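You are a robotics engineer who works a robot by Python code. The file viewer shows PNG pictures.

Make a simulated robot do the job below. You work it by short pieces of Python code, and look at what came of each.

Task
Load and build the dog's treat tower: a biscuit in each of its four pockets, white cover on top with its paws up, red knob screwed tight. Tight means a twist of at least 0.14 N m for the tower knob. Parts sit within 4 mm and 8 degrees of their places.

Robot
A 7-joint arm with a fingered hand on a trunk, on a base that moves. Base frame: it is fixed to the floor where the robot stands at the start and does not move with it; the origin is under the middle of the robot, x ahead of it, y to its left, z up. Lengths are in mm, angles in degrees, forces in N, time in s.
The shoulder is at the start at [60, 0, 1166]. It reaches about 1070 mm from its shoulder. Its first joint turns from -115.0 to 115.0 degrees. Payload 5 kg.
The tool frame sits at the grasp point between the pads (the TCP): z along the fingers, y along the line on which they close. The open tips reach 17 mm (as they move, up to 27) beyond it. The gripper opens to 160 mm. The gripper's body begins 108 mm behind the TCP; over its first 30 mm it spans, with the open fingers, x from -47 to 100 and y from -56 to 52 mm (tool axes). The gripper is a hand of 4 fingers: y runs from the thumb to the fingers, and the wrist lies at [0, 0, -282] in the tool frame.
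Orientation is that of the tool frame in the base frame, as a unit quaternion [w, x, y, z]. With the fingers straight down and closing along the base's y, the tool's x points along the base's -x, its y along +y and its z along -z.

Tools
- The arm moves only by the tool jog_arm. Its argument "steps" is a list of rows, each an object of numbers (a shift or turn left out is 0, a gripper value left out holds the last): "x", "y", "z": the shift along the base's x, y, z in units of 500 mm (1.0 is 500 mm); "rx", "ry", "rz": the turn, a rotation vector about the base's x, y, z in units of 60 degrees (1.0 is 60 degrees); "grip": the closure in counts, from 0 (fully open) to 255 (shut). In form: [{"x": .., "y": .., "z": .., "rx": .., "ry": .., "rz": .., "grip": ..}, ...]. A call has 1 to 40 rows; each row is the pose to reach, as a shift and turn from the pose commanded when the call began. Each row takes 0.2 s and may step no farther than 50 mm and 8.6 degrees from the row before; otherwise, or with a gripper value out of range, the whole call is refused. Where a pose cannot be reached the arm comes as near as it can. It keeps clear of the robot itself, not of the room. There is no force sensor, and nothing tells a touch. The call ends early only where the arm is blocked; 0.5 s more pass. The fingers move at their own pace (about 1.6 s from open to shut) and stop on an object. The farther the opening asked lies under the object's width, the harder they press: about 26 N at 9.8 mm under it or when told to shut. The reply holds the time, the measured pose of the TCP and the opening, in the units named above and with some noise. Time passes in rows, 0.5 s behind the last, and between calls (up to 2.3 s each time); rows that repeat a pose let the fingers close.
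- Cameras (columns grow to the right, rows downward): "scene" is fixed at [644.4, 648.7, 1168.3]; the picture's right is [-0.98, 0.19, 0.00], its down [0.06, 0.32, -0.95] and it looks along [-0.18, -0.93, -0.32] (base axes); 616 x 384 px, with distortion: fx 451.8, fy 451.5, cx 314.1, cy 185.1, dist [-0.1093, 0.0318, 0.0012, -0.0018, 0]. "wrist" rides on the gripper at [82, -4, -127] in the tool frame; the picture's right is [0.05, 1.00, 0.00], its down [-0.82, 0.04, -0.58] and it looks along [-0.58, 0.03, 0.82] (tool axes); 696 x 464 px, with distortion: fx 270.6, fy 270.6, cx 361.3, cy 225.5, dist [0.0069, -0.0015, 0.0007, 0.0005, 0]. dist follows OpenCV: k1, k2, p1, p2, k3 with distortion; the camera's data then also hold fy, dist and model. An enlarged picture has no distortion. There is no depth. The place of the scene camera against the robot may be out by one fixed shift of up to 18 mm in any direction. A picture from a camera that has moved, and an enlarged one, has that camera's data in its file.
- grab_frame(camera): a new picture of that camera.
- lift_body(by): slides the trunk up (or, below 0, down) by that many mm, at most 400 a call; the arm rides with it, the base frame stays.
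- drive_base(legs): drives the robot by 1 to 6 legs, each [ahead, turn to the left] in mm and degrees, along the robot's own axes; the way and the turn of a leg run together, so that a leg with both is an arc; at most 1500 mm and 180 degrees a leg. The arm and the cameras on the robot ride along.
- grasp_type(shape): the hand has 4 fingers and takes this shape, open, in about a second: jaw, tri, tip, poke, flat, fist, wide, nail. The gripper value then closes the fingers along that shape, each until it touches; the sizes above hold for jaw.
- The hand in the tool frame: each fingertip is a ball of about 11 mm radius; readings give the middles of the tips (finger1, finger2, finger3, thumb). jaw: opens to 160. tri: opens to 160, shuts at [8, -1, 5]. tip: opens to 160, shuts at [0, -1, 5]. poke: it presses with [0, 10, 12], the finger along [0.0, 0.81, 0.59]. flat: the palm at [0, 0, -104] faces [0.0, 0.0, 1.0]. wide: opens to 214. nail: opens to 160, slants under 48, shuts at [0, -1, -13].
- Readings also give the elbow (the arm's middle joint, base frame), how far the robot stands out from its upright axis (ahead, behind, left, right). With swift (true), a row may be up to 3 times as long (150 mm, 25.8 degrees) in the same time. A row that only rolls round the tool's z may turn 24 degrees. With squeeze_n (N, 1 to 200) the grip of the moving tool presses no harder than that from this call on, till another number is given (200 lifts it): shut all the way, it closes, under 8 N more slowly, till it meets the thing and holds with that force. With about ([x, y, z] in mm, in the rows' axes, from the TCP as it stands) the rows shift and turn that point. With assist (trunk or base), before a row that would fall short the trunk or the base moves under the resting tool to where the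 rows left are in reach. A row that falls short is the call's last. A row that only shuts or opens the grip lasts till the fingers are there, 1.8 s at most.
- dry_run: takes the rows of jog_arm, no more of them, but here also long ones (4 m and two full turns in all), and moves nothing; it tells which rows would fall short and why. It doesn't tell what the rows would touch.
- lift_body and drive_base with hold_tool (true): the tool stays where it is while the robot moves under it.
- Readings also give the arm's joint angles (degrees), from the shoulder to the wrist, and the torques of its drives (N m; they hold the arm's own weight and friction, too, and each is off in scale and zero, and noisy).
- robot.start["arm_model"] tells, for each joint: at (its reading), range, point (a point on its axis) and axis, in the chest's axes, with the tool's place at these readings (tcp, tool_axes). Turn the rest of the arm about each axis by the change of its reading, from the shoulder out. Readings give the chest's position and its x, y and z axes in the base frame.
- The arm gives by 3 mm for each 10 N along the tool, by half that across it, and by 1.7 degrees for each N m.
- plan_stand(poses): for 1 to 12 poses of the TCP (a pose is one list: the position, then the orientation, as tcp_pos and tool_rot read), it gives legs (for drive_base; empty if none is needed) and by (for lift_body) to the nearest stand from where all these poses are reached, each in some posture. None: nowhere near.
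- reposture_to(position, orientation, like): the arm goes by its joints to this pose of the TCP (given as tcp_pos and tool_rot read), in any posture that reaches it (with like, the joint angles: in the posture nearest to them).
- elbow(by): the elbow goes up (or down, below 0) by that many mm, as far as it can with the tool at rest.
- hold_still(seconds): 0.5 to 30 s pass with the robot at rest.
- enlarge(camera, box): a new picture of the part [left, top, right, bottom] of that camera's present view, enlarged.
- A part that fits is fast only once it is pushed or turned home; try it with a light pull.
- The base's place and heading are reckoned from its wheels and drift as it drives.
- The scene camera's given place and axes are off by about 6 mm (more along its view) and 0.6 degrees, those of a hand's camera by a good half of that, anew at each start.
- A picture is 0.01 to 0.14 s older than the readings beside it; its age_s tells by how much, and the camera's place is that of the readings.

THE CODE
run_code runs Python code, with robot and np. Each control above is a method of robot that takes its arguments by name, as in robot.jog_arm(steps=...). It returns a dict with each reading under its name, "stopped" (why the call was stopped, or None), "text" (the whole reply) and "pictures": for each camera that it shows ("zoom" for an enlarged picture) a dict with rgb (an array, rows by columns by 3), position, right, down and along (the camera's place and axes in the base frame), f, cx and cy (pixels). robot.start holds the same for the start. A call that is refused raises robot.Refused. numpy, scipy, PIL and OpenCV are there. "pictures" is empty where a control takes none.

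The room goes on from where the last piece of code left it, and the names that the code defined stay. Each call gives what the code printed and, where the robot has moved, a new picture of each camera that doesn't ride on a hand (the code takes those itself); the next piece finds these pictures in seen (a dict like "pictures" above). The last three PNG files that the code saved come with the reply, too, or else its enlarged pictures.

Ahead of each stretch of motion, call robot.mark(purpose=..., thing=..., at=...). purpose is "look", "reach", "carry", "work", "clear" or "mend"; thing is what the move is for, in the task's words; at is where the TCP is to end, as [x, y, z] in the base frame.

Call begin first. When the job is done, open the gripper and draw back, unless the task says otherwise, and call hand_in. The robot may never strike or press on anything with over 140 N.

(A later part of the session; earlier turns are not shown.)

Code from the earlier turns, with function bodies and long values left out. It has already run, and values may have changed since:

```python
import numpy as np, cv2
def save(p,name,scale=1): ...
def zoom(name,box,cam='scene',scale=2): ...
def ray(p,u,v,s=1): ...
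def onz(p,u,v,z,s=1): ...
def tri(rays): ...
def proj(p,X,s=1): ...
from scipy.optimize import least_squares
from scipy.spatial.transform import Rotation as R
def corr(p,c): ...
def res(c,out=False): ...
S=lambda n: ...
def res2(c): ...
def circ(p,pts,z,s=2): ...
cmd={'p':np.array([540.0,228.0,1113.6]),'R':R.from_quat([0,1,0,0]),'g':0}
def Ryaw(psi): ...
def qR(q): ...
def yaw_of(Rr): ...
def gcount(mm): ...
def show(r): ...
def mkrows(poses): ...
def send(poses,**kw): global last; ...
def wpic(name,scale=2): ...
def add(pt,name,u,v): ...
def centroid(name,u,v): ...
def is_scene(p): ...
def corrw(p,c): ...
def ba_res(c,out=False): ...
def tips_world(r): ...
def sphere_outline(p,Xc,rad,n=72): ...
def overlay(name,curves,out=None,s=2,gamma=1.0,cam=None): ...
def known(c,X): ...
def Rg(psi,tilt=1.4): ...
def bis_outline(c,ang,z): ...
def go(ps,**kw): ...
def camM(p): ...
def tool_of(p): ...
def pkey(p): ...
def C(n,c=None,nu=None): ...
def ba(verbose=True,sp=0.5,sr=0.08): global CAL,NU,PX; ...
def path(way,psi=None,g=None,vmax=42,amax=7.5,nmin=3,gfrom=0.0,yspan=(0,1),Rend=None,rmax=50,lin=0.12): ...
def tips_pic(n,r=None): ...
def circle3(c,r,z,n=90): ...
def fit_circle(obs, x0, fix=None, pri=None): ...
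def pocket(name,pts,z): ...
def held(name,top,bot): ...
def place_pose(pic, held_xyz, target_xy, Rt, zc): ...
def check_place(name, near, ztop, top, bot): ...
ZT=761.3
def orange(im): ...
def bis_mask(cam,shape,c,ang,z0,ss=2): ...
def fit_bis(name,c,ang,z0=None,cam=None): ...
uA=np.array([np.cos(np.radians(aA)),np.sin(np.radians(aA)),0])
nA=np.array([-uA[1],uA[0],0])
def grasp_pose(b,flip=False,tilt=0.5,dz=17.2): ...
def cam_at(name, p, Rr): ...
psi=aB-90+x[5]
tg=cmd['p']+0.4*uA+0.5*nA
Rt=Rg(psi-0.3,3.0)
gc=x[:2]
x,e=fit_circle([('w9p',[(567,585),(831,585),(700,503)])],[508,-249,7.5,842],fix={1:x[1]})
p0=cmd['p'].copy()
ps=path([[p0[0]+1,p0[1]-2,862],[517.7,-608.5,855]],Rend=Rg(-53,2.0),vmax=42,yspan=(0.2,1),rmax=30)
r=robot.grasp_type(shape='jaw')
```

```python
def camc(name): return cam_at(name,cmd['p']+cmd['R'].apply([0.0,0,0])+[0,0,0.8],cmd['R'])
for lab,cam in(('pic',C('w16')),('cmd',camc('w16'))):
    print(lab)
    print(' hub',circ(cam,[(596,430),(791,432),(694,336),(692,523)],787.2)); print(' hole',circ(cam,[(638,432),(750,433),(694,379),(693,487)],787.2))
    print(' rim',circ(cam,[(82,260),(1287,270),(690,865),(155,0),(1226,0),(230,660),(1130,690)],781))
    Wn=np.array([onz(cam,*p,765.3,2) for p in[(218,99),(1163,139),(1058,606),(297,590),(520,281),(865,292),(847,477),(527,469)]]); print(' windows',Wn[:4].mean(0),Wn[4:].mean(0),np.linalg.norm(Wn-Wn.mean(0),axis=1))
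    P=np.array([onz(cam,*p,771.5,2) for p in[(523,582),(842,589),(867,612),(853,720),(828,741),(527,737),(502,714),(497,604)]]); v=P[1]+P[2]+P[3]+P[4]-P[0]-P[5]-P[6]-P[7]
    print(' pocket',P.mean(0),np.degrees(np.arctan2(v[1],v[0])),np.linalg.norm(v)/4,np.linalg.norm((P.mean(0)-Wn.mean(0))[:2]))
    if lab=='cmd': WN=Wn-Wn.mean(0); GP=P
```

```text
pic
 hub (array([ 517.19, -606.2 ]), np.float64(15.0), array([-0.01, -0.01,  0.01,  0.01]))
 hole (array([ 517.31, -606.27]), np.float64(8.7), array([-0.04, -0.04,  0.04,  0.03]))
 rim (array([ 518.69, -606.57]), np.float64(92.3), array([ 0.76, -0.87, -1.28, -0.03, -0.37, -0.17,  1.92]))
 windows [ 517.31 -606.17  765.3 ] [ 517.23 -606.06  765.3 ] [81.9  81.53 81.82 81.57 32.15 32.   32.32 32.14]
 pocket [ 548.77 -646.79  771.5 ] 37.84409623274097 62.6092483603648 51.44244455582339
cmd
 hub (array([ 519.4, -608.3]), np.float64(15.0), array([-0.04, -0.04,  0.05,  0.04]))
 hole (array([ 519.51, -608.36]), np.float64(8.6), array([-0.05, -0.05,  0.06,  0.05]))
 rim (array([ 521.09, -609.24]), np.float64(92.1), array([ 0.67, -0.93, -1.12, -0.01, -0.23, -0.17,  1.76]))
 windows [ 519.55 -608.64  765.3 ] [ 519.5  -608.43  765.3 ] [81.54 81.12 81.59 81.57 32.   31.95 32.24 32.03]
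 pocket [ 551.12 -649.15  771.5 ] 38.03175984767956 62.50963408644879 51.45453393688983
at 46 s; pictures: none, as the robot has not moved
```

```python
Rt=Rg(-53,2.0); u=Rt.apply([0,1,0]); tg=np.array([519.5,-608.4,788.3])+0.4*u*[1,1,0]
robot.mark(purpose='reach',thing='green tier of the tower',at=[round(float(x),1) for x in tg])
ps=path([tg],Rend=Rt,g=gcount(52),vmax=11); print(len(ps)); r=go(ps,squeeze_n=18)
zoom('w17',[250,130,470,277],cam='wrist'); print(tool_of('w17')[0]); zoom('s17',[230,140,330,202])
```

```text
10
t 48.3 stop None tcp [520.0, -609.0, 785.8] yaw -52.99 z-axis [1.38, 1.74] gap 52.4 cmd [ 519.82 -608.16  788.3 ]
  tips [[30.4, 35.7, 6.8], [0.0, 35.8, 5.4], [-29.9, 35.5, 5.6], [-0.4, -38.5, 4.0]] 
  q [52.6, 81.0, -3.8, 32.2, -16.3, 79.8, -115.4] tau [-0.26, -36.12, 1.0, -11.14, -0.08, -0.21, 0.03] chest [0.6, 0.2, 1166.3] base [2.5, 1.9, -0.1]
[ 518.91 -608.03  788.06]
at 48 s; pictures: scene, w17.png, s17.png
```

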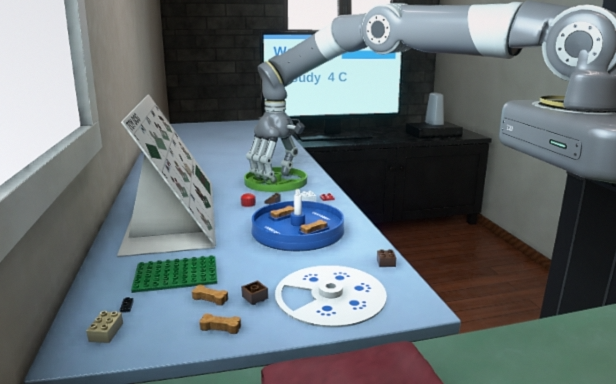

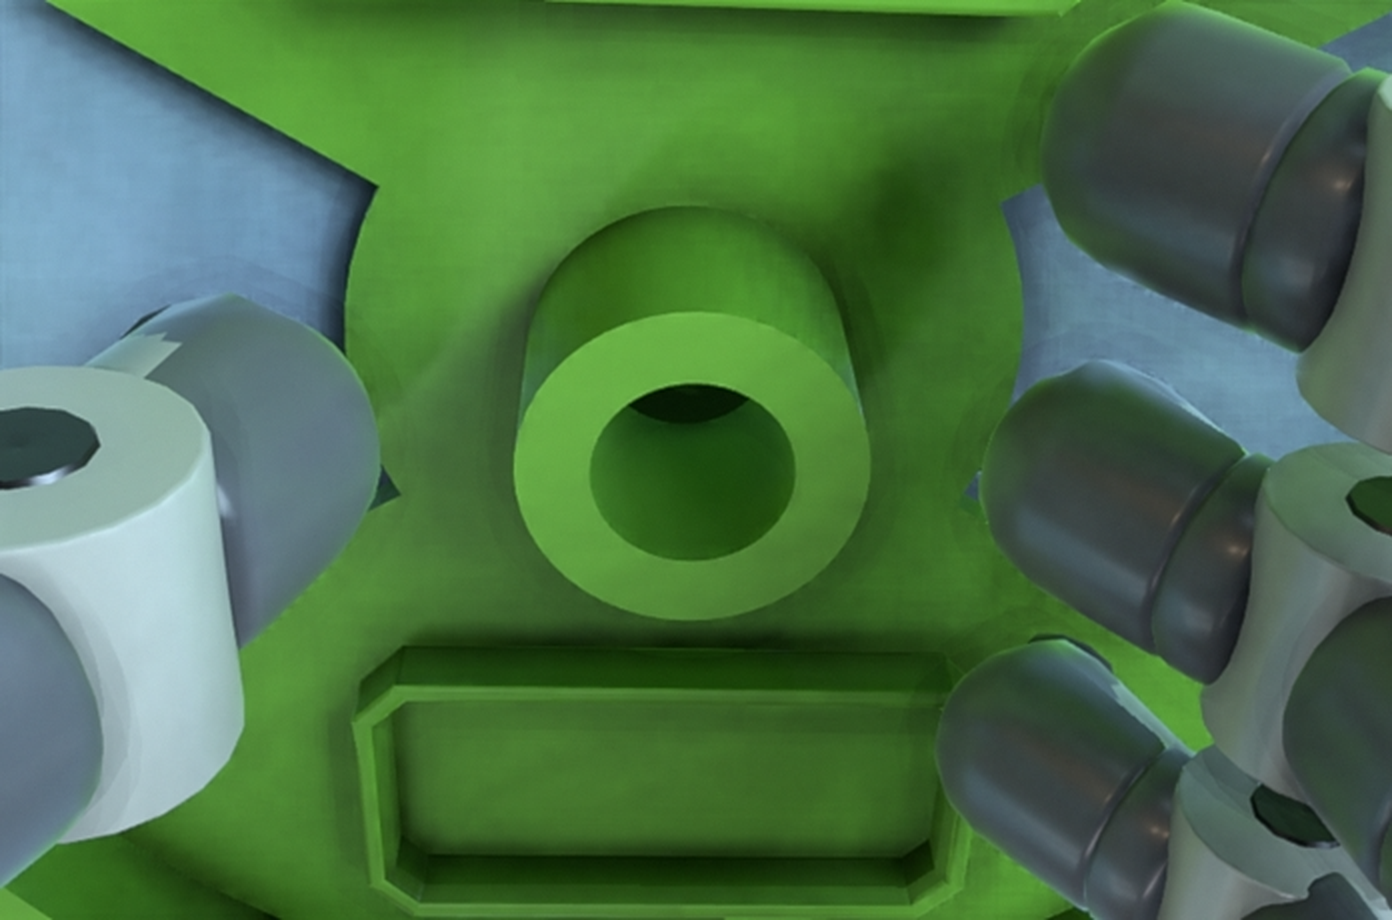

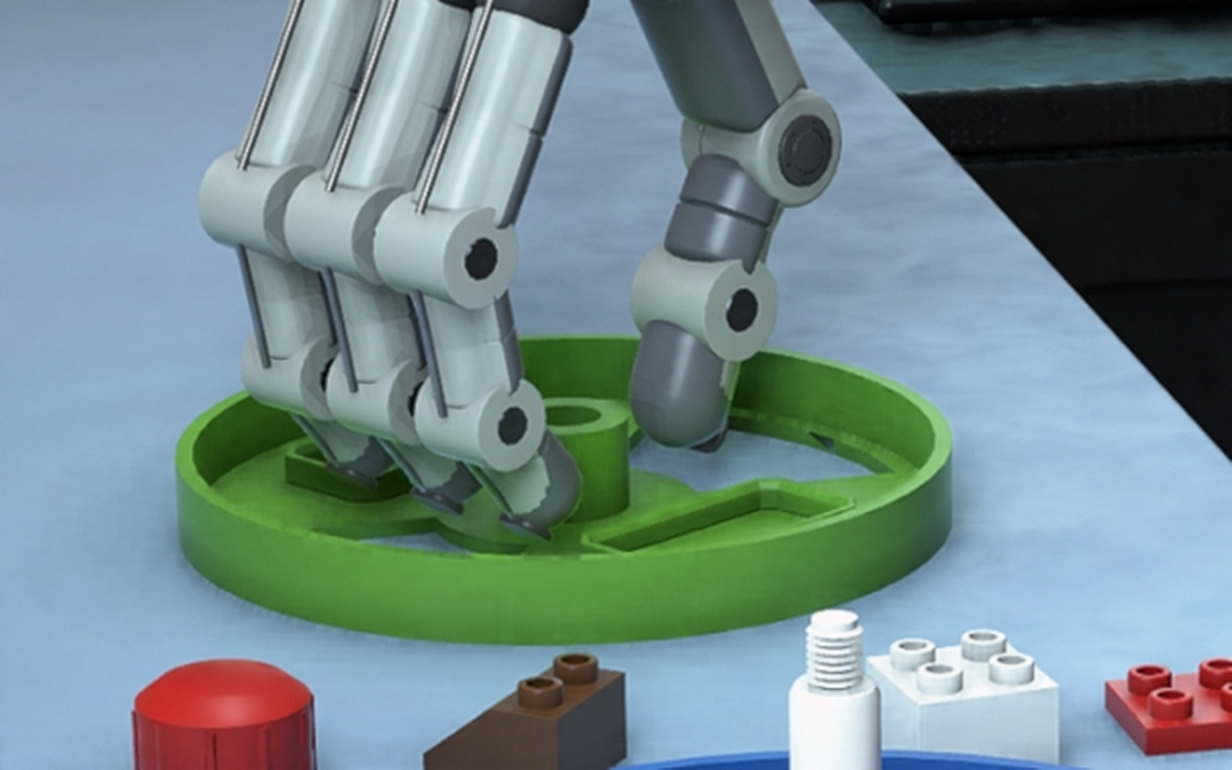

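```python
def tool_cam(name):
    # camera in a frame fixed to the tool (the picture-derived tool frame)
    return cam_at(name,np.zeros(3),R.identity())
def fit_ring_tool(name,rings,x0,tilt=None):
    # rings: list of (radius, dz, pts) about a common axis; returns centre in tool frame
    cam=tool_cam(name); tilt=R.identity() if tilt is None else tilt
    def f(x):
        r=[]
        for rad,dz,pts in rings:
            uv=proj(cam,tilt.apply(circle3((0,0),rad,dz,360))+x,2); a=uv[:-1];d=uv[1:]-a;L=np.linalg.norm(d,axis=1)
            for q in pts:
                t=np.clip(((q-a)*d).sum(1)/L**2,0,1); i=np.linalg.norm(a+d*t[:,None]-q,axis=1).argmin()
                r.append((d[i,0]*(q[1]-a[i,1])-d[i,1]*(q[0]-a[i,0]))/L[i])
        return np.array(r)
    s=least_squares(f,np.array(x0,float)); return s.x,s.fun
tl=R.from_euler('x',2.0,degrees=True)
print(fit_ring_tool('w17',[(15,0,[(514,472),(871,467),(693,311),(691,621)]),(8.65,0,[(589,474),(796,470),(693,383),(692,561)])],[0,0,2],tl))
cam=tool_cam('w17')
def pnp_tool(name,model,pts,x0):
    cam=tool_cam(name)
    f=lambda x:(proj(cam,R.from_rotvec(np.radians(x[3:])).apply(model)+x[:3],2)-np.array(pts)).ravel()
    s=least_squares(f,np.array(x0,float)); return s.x,s.fun
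# tier model in own frame: x toward camera, y toward fingers, z down, origin hub top
a=np.radians(38.0); ey=np.array([np.cos(a),np.sin(a),0]); ex=np.array([-np.sin(a),np.cos(a),0])
toM=lambda P,c:np.c_[(P-c)@ex,(P-c)@ey,787.2-P[:,2]]
cg=np.array([519.5,-608.5,0]); WM=toM(WN+[519.52,-608.53,765.3],cg); PM=toM(GP,cg); print(WM,PM)
print(pnp_tool('w17',np.vstack([WM[4:],PM[[0,4,5,6,7]],[[0,0,0]]]),[(377,185),(1003,204),(964,492),(400,493),(394,686),(926,919),(405,913),(369,884),(353,722),(692,468)],[0,0,2,2,0,0]))
```

```text
(array([ 1.8 , -0.23,  1.38]), array([ 1.24,  0.92, -0.78, -1.22, -0.21,  0.11, -0.54, -0.3 ]))
[[ 40.74 -70.62  21.9 ]
 [ 40.31  70.37  21.9 ]
 [-40.77  70.69  21.9 ]
 [-40.82 -70.65  21.9 ]
 [ 16.02 -27.68  21.9 ]
 [ 16.07  27.59  21.9 ]
 [-15.89  28.07  21.9 ]
 [-15.95 -27.8   21.9 ]] [[-34.76 -28.73  15.7 ]
 [-34.76  28.41  15.7 ]
 [-39.4   33.48  15.7 ]
 [-63.34  33.52  15.7 ]
 [-68.41  29.16  15.7 ]
 [-68.62 -29.32  15.7 ]
 [-63.33 -33.86  15.7 ]
 [-39.35 -33.56  15.7 ]]
(array([ 2.16, -0.18,  1.15,  2.27, -0.41, -1.19]), array([ 0.25, -2.25, -1.9 , -7.68, -2.21,  8.7 , -0.02,  0.53,  2.19,
       -3.29, -3.12, -1.46,  6.06,  5.14, -1.9 ,  0.46, -0.97, -4.63,
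        1.6 ,  4.97]))
at 48 s; pictures: none, as the robot has not moved
```

```python
tg=cmd['p']+cmd['R'].apply([0.8,0.5,0]); tg[2]=788.3
r=go([(tg,cmd['R'],gcount(18))]+[(tg,cmd['R'],None)]*3,squeeze_n=18)
zoom('w18',[250,130,470,277],cam='wrist'); zoom('s18',[230,140,330,202])
```

```text
t 50.0 stop None tcp [519.4, -607.8, 787.9] yaw -52.98 z-axis [1.74, 1.69] gap 33.6 cmd [ 519.74 -607.22  788.3 ]
  tips [[29.7, 28.2, 6.1], [-0.1, 22.0, 4.7], [-30.3, 30.7, 6.7], [0.1, -26.4, 2.7]] 
  q [52.7, 80.3, -3.5, 33.6, -15.9, 78.6, -115.2] tau [0.18, -36.56, 0.66, -10.57, -0.16, -0.08, 0.12] chest [0.5, 0.2, 1166.3] base [2.5, 1.9, -0.1]
at 50 s; pictures: scene, w18.png, s18.png
```

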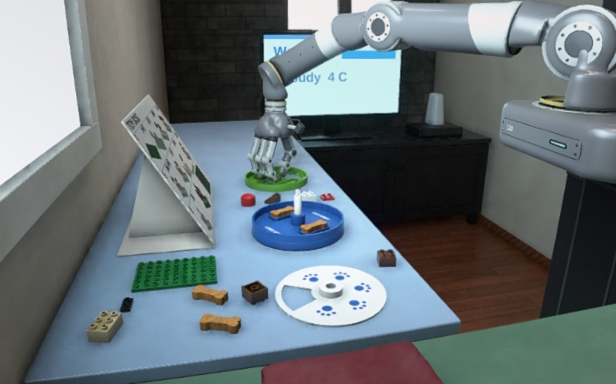

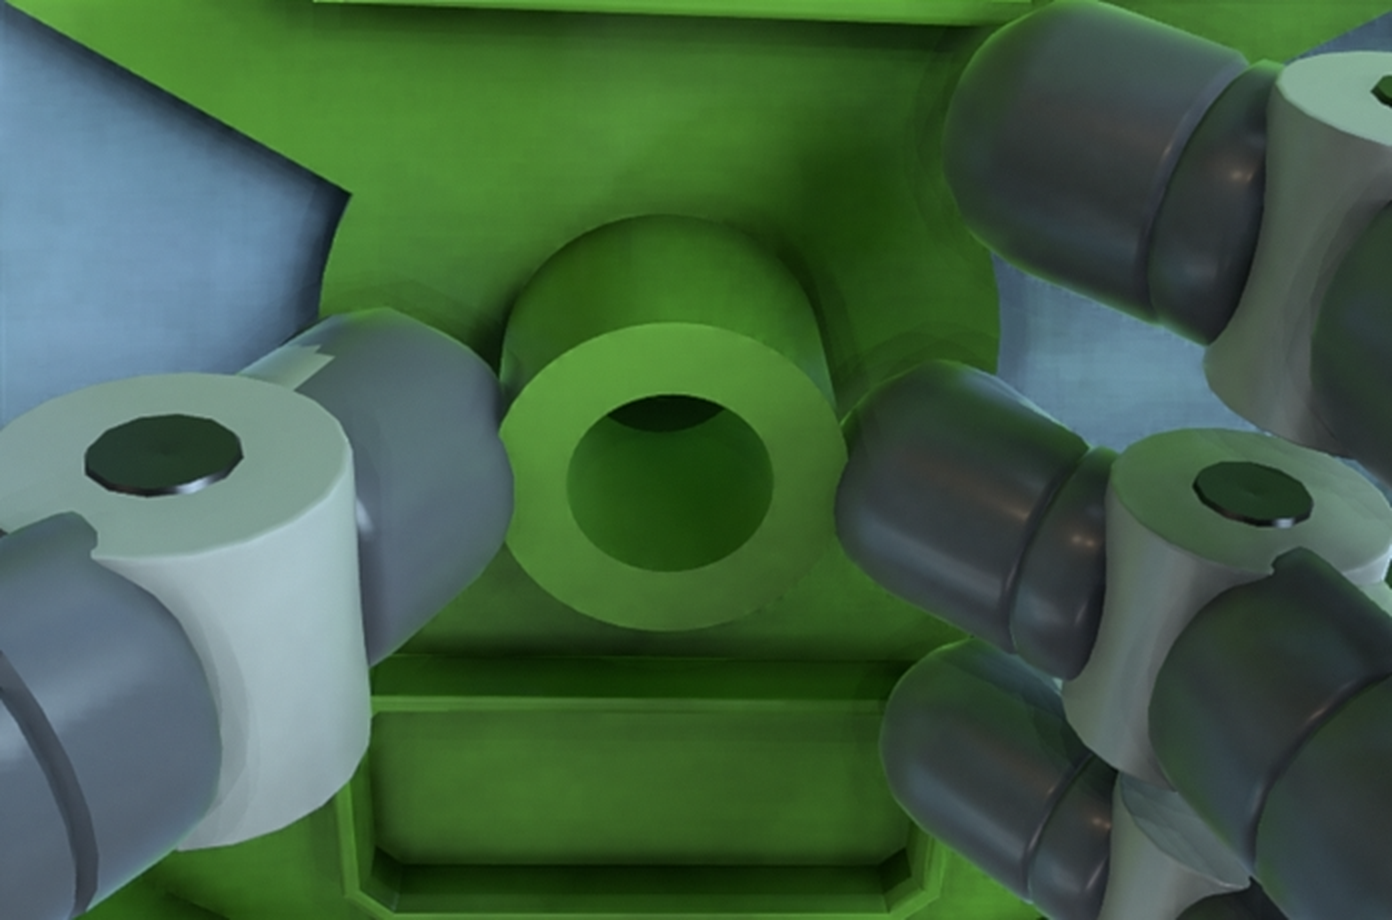

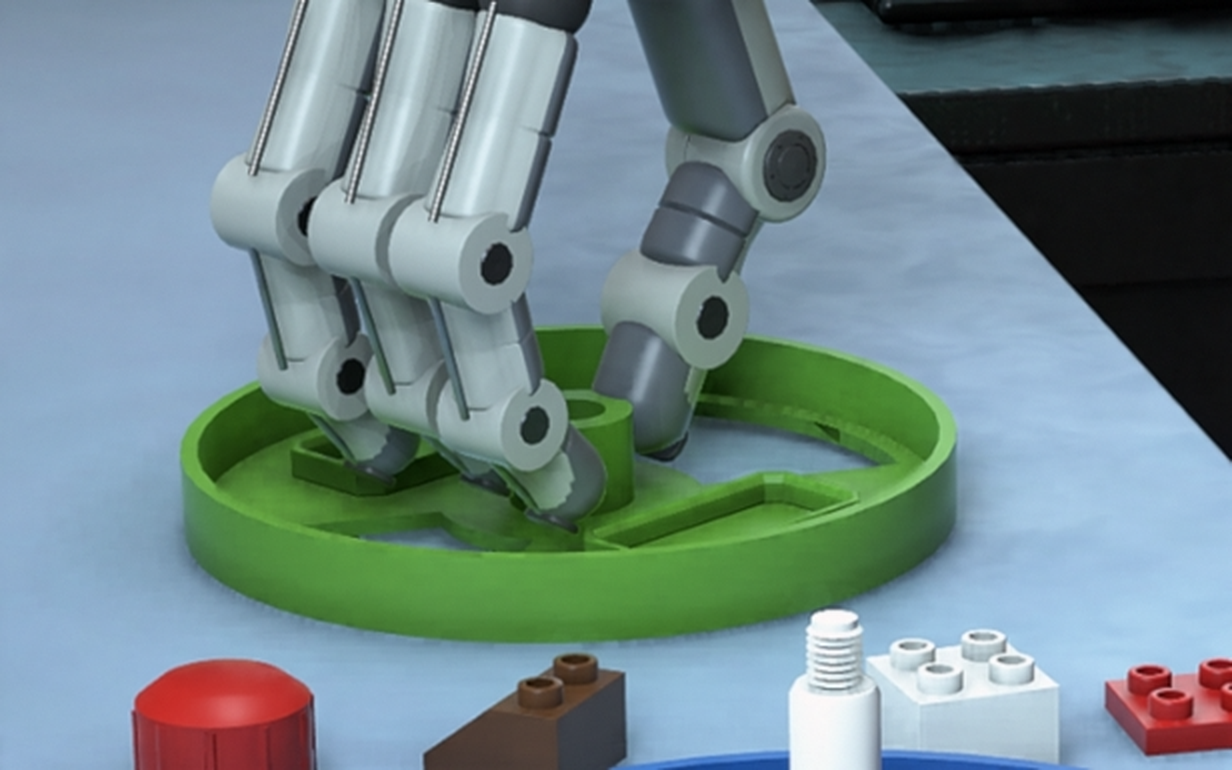

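```python
robot.mark(purpose='carry',thing='green tier of the tower',at=[508.2,-249,828])
r=go(path([cmd['p']+[0,3,50]],vmax=13))
wpic('w19f'); zoom('w19',[250,130,470,277],cam='wrist'); zoom('s19',[230,130,330,192])
```

```text
t 51.6 stop None tcp [519.4, -604.7, 838.4] yaw -52.98 z-axis [1.48, 1.44] gap 33.6 cmd [ 519.74 -604.22  838.3 ]
  tips [[29.2, 27.9, 6.1], [-0.1, 22.0, 4.7], [-30.0, 30.8, 6.5], [-0.1, -25.7, 3.2]] 
  q [52.2, 74.0, -3.8, 38.8, -16.5, 79.9, -115.5] tau [0.92, -36.28, -0.02, -11.62, -0.16, 0.01, 0.07] chest [0.6, 0.1, 1166.3] base [2.5, 1.9, -0.1]
at 52 s; pictures: scene, w19f.png, w19.png, s19.png
```

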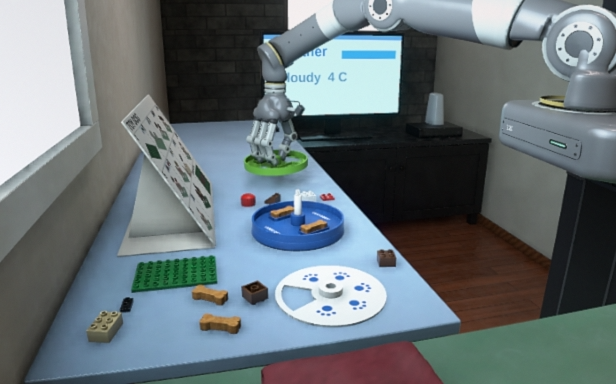

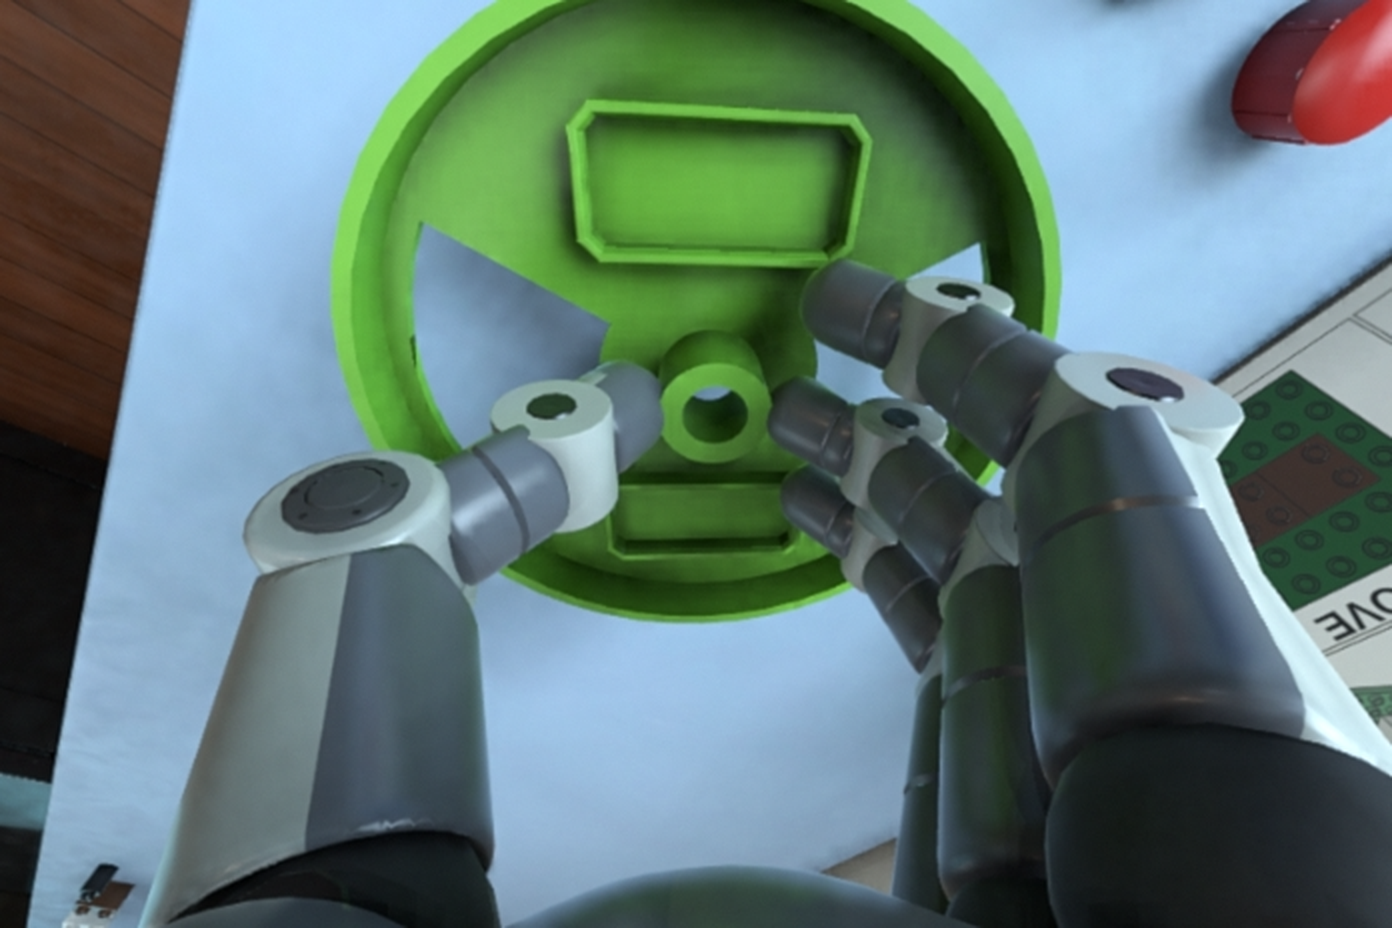

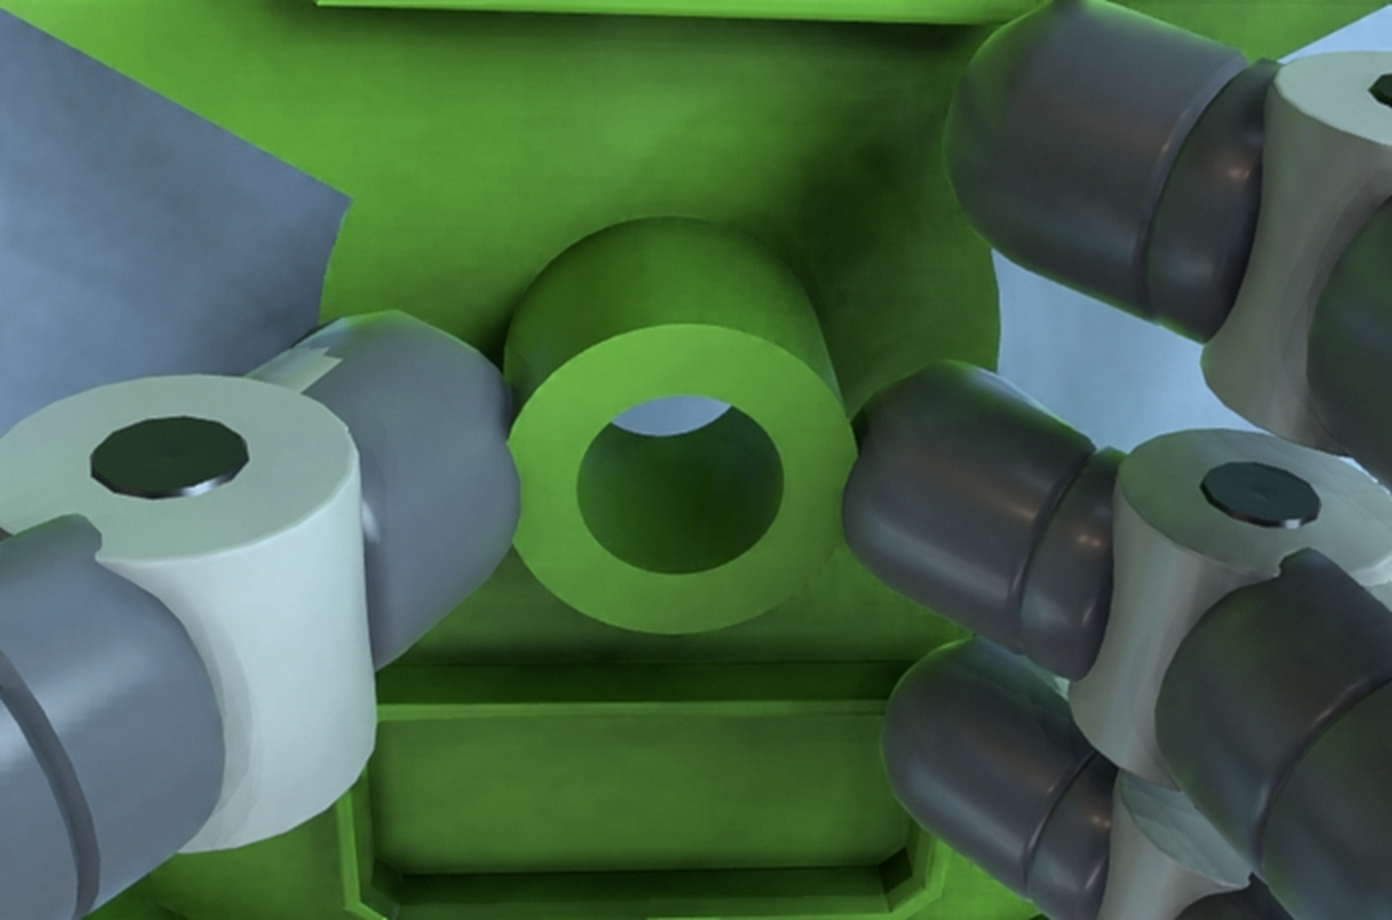

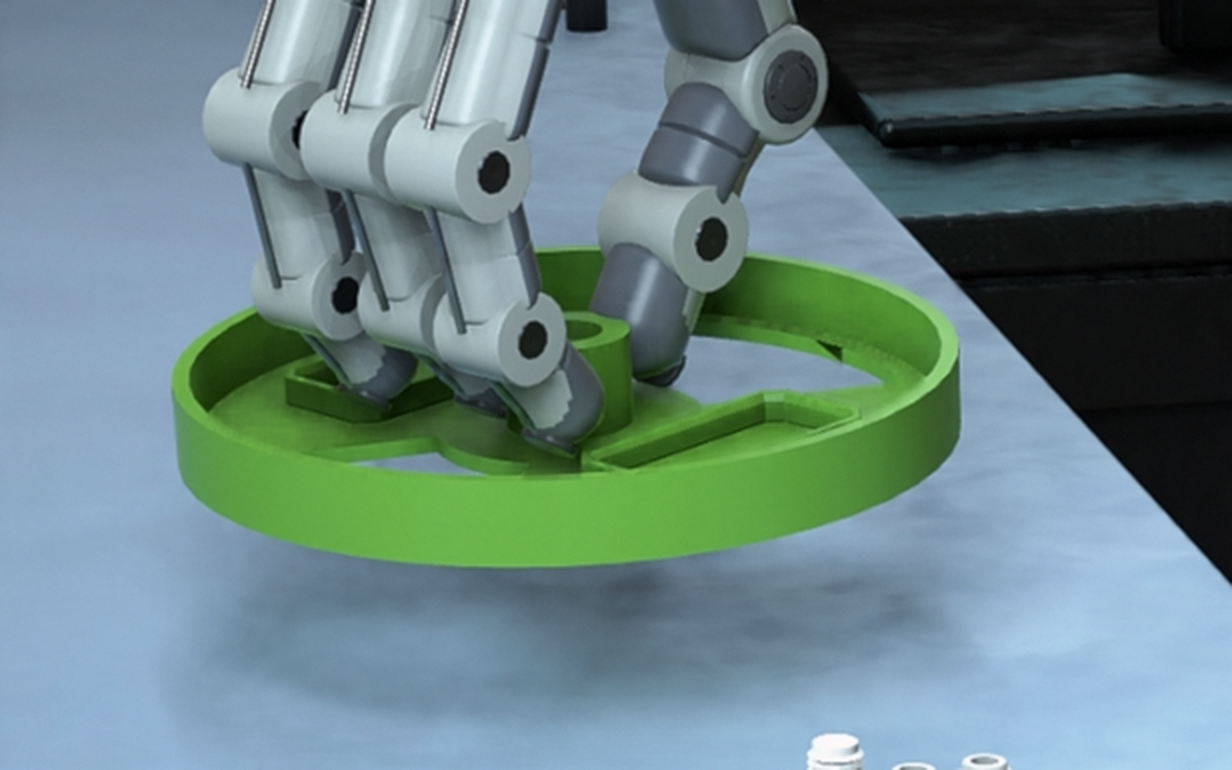

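```python
PMs=np.array([(-34.75,-29),(-34.75,29),(-39.5,33.6),(-63.4,33.6),(-68.3,29),(-68.3,-29),(-63.4,-33.6),(-39.5,-33.6)]); PMs=np.c_[PMs,np.full(8,15.7)]
PMn=PMs*[-1,1,1]
WMs=np.array([(40.7,-70.6),(40.7,70.6),(-40.7,70.6),(-40.7,-70.6),(16,-27.8),(16,27.8),(-16,27.8),(-16,-27.8)]); WMs=np.c_[WMs,np.full(8,21.9)]
def pnp_multi(obs,x0):
    cams={n:tool_cam(n) for n,_,_ in obs}
    def f(x):
        Rr=R.from_rotvec(np.radians(x[3:])); return np.concatenate([((proj(cams[n],Rr.apply(np.array(m))+x[:3],2)-np.array(p))*270/cams[n]['f']).ravel() for n,m,p in obs])
    s=least_squares(f,np.array(x0,float)); return s.x,s.fun
zoom('w19n',[200,35,500,185],cam='wrist')
xg,e=pnp_multi([('w19f',[WMs[0],WMs[1],PMn[5],PMn[4],PMn[3],PMn[2],PMn[7],PMn[6]],[(421,222),(978,243),(587,98),(858,114),(872,143),(853,248),(578,242),(566,124)]),
 ('w19',[[0,0,0],WMs[4],PMn[0],PMs[6],PMs[3]],[(680,482),(351,198),(315,4),(346,899),(941,898)])],[0,0,2,2,0,0]); print(xg,e)
```

```text
[ 0.38 -1.11  1.4   5.55 -0.63 -0.11] [ 1.21  1.18  2.3   0.21  0.04 -0.6  -1.77 -0.15 -0.35 -2.43 -1.68  1.77
  0.03 -1.4   1.01 -0.47  0.47  2.21  0.88  1.3   0.63 -0.14 -1.55  1.74
 -2.02 -2.85]
at 52 s; pictures: w19n.png
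```

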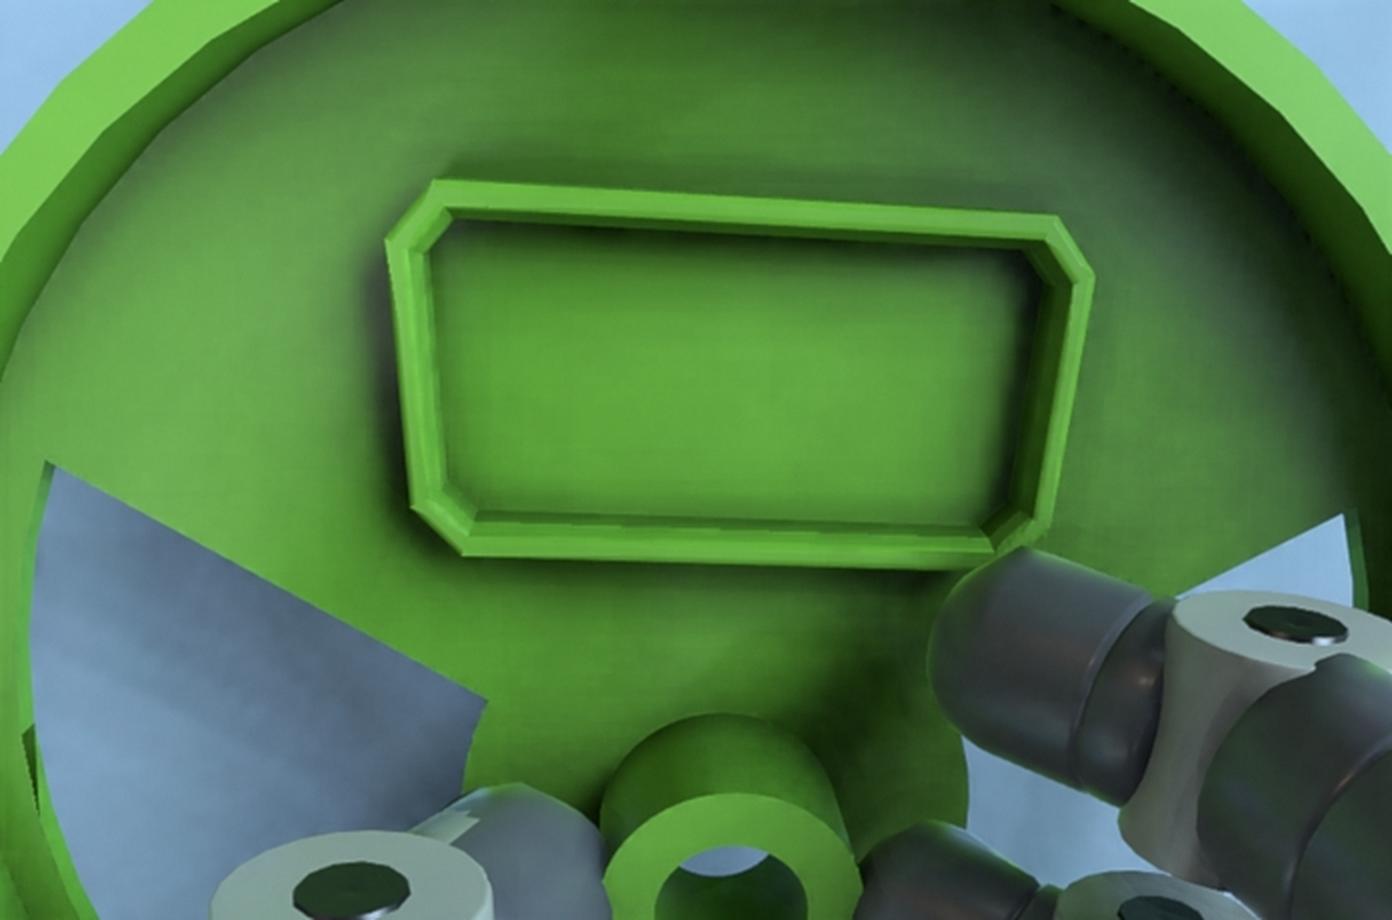

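```python
xg,e=pnp_multi([('w19n',[WMs[0],WMs[1],WMs[4],PMn[5],PMn[4],PMn[3],PMn[2],PMn[0],PMn[7],PMn[6]],[(46,460),(1358,507),(489,701),(433,179),(1057,215),(1095,276),(1048,530),(461,556),(411,507),(385,241)]),
 ('w19',[[0,0,0],[0,0,0],PMs[6],PMs[3]],[(680,482),(680,482),(346,899),(941,898)])],[0,0,2,2,0,0]); print(xg,e)
Rh=R.from_rotvec(np.radians(xg[3:]))
POST=np.array([508.25,-248.9])
Rt=Ryaw(-113)*Rh.inv()
dR=R.from_rotvec(np.radians([0,0,0]))
bot=xg[:3]+Rh.apply([0,0,26])
tg=np.r_[POST,861.5]-Rt.apply(bot)-np.array([0,0,0.8]); print(tg)
p0=cmd['p'].copy()
ps=path([[p0[0]-2,p0[1]+110,905],[tg[0],tg[1]-30,905],tg],Rend=Rt,vmax=36,amax=6,yspan=(0.0,0.92),rmax=45); print(len(ps),[np.round(p[0]).tolist() for p in ps])
r=go(ps)
zoom('w20',[250,130,470,277],cam='wrist'); zoom('w20n',[200,35,500,185],cam='wrist'); zoom('s20',[240,160,360,235])
```

```text
[ 0.36 -1.32  1.21  4.55 -0.41 -0.36] [ 3.7   2.8  -2.25  2.54  0.28  0.34 -0.98 -1.65  0.56 -1.69 -0.06 -1.18
  0.17 -0.87 -0.16 -0.48  0.19 -0.25 -0.12 -2.24 -0.32  2.6  -0.32  2.6
 -0.4   0.59 -0.77 -2.22]
[ 509.22 -249.73  888.01]
17 [[520.0, -600.0, 841.0], [519.0, -590.0, 847.0], [519.0, -576.0, 855.0], [519.0, -558.0, 866.0], [519.0, -537.0, 879.0], [518.0, -512.0, 892.0], [517.0, -482.0, 902.0], [516.0, -450.0, 905.0], [515.0, -417.0, 905.0], [513.0, -384.0, 905.0], [512.0, -353.0, 905.0], [511.0, -325.0, 905.0], [510.0, -300.0, 905.0], [509.0, -279.0, 902.0], [509.0, -264.0, 896.0], [509.0, -254.0, 891.0], [509.0, -250.0, 888.0]]
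t 55.6 stop None tcp [510.2, -250.0, 886.9] yaw -113.38 z-axis [4.57, -1.11] gap 33.3 cmd [ 509.22 -249.73  888.01]
  tips [[29.2, 27.9, 6.1], [-0.1, 22.0, 4.7], [-29.9, 30.5, 7.0], [-0.1, -25.7, 3.2]] 
  q [15.6, 33.4, -16.7, 113.9, 10.9, 35.7, -32.1] tau [-0.6, -23.58, -1.29, -8.37, -0.02, -0.2, 0.13] chest [0.7, 0.4, 1166.8] base [2.5, 1.9, -0.1]
at 56 s; pictures: scene, w20.png, w20n.png, s20.png
```

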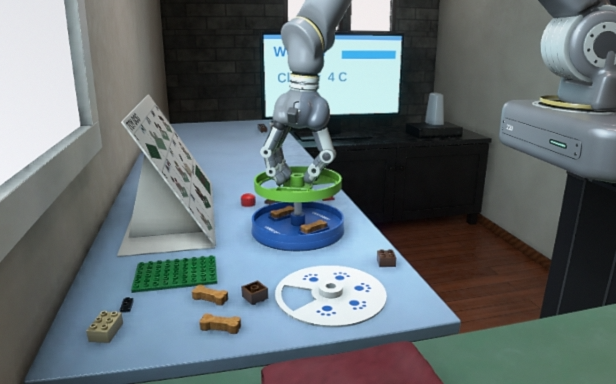

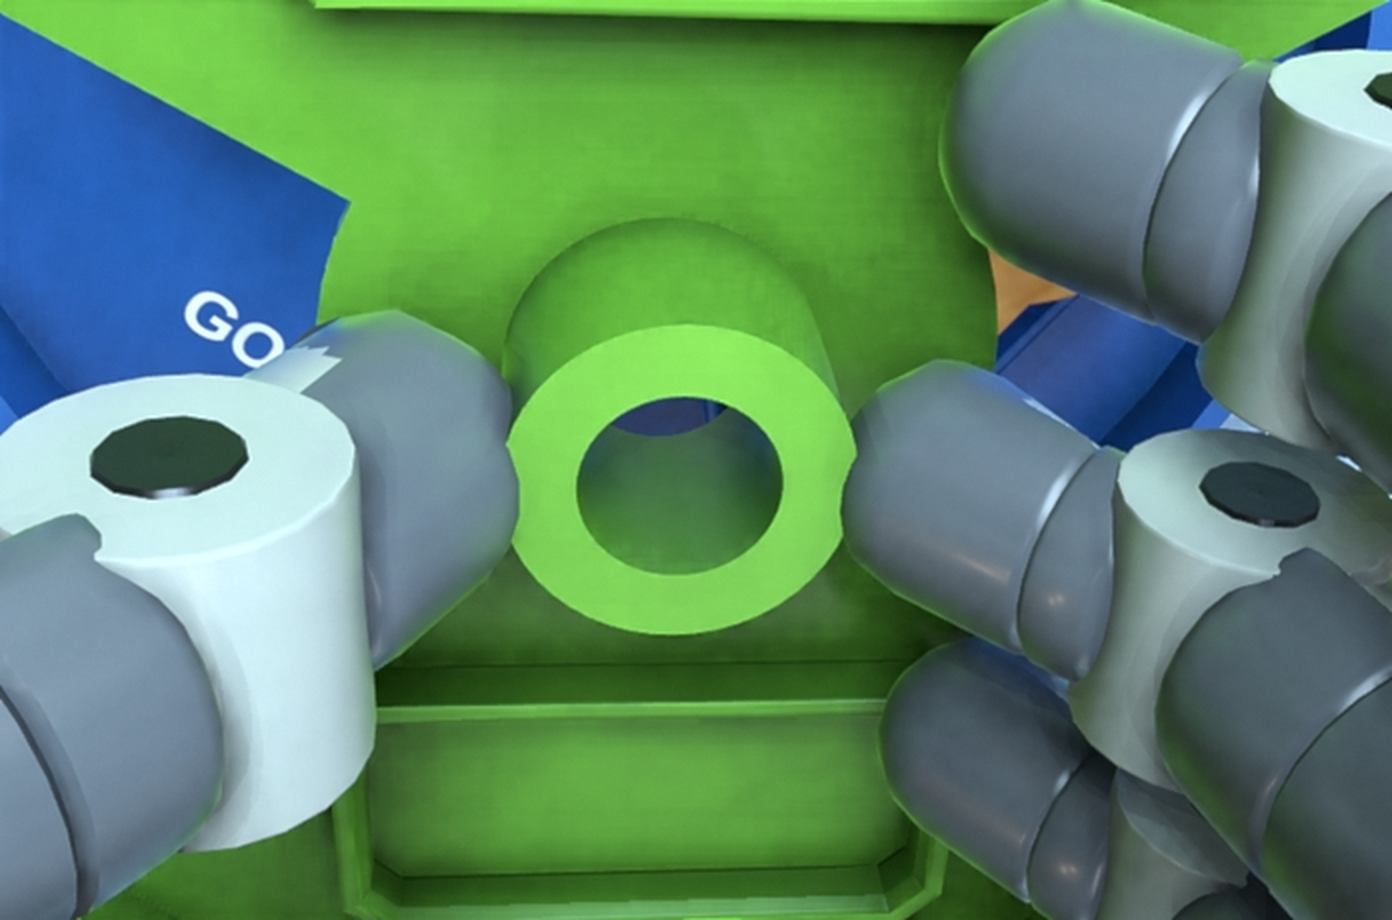

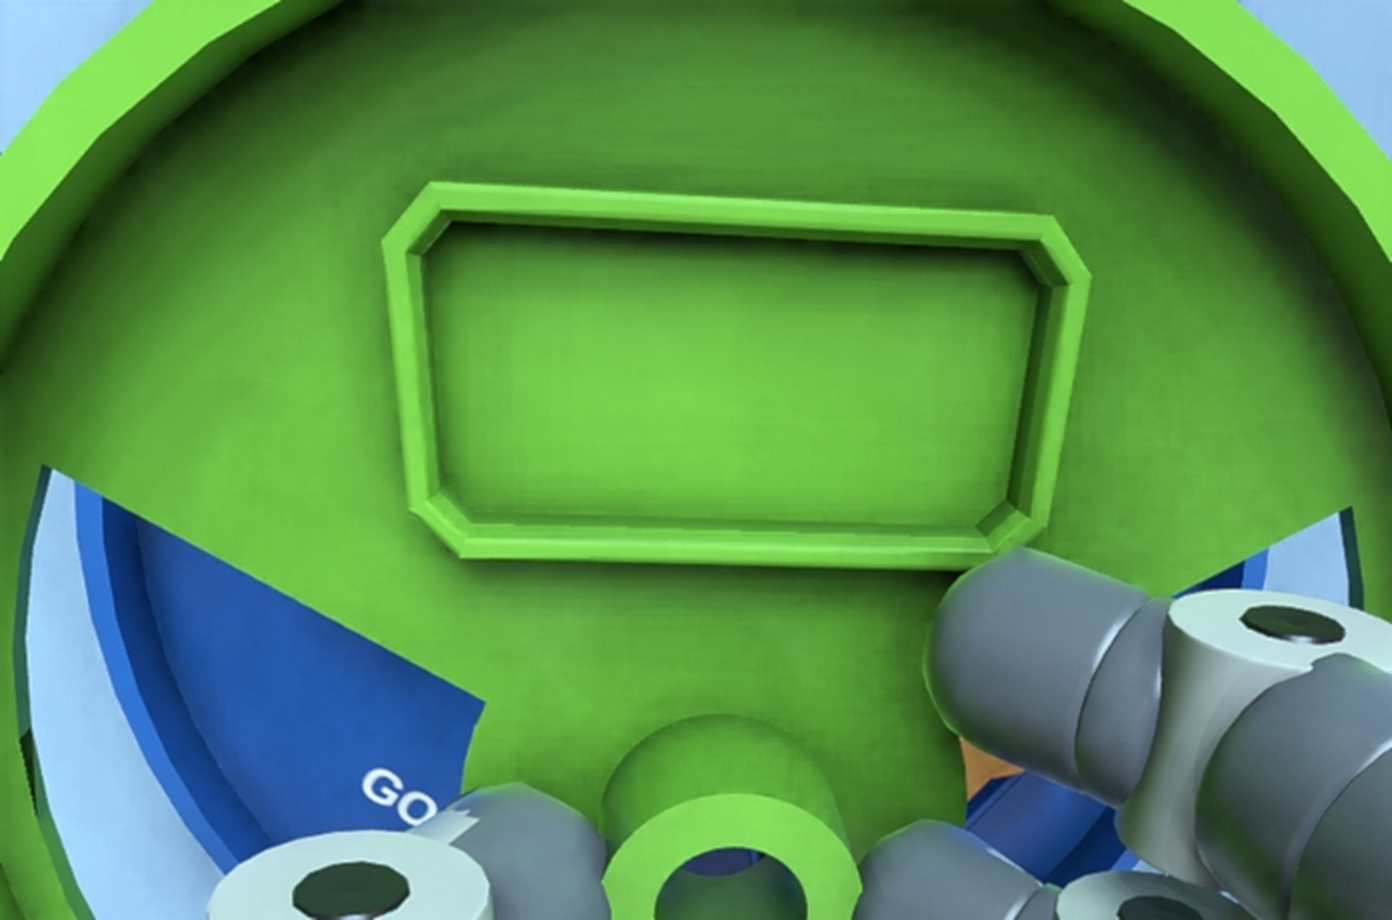

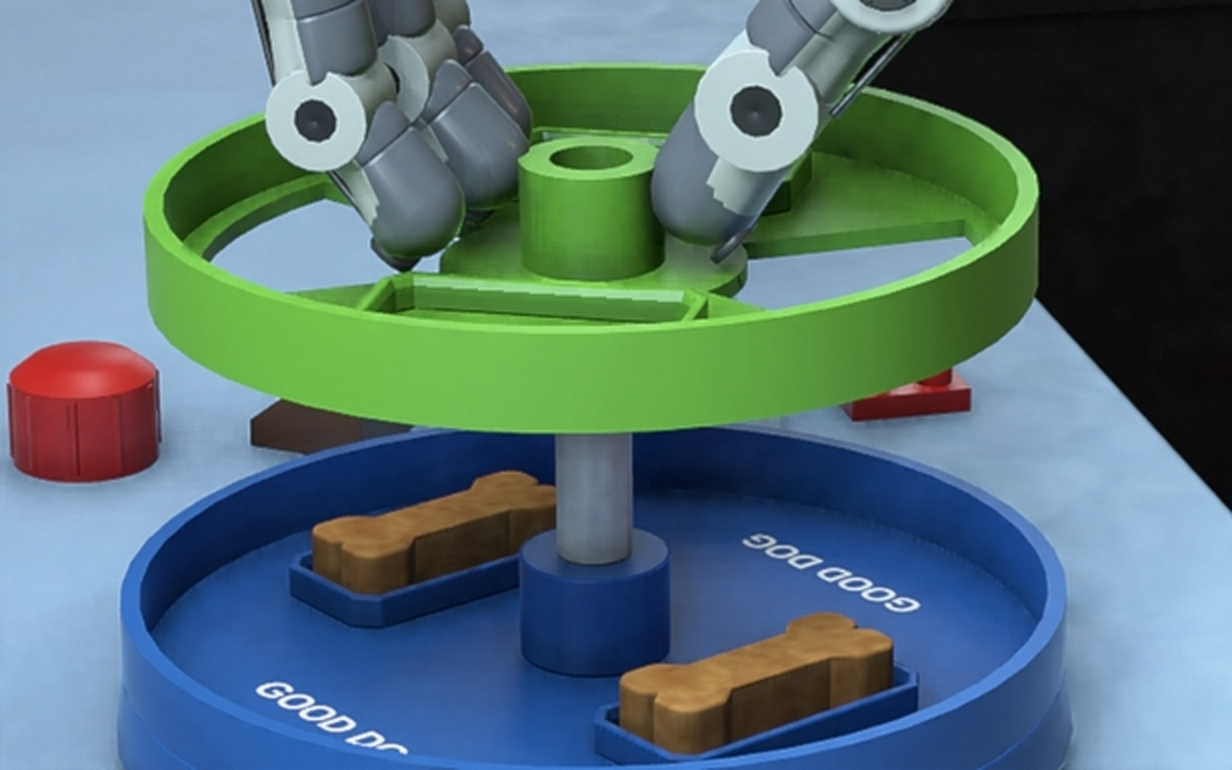

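```python
zt_=887.3
overlay('s20',[circle3(POST,15,zt_),circle3(POST,8.65,zt_),circle3(POST,92,zt_-6.2),circle3(POST,92,zt_-26),(circle3(POST,16,800),(255,255,0)),(circle3(POST,8,800),(255,255,0)),(circle3(POST,100,794),(255,255,0))],out='o1')
cam=cam_at('w20n',cmd['p']+[0,0,0.8],cmd['R'])
overlay('w20n',[circle3(POST,100,794),circle3(POST,95,794),(circle3(POST,15,zt_),(0,0,255))],out='o2',cam=cam)
print(tool_of('w20')[0],cmd['p'],np.degrees((tool_of('w20')[1]*cmd['R'].inv()).as_rotvec()))
```

```text
[ 509.81 -248.76  887.65] [ 509.22 -249.73  888.01] [ 0.11 -0.17 -0.09]
at 56 s; pictures: o1.png, o2.png
```

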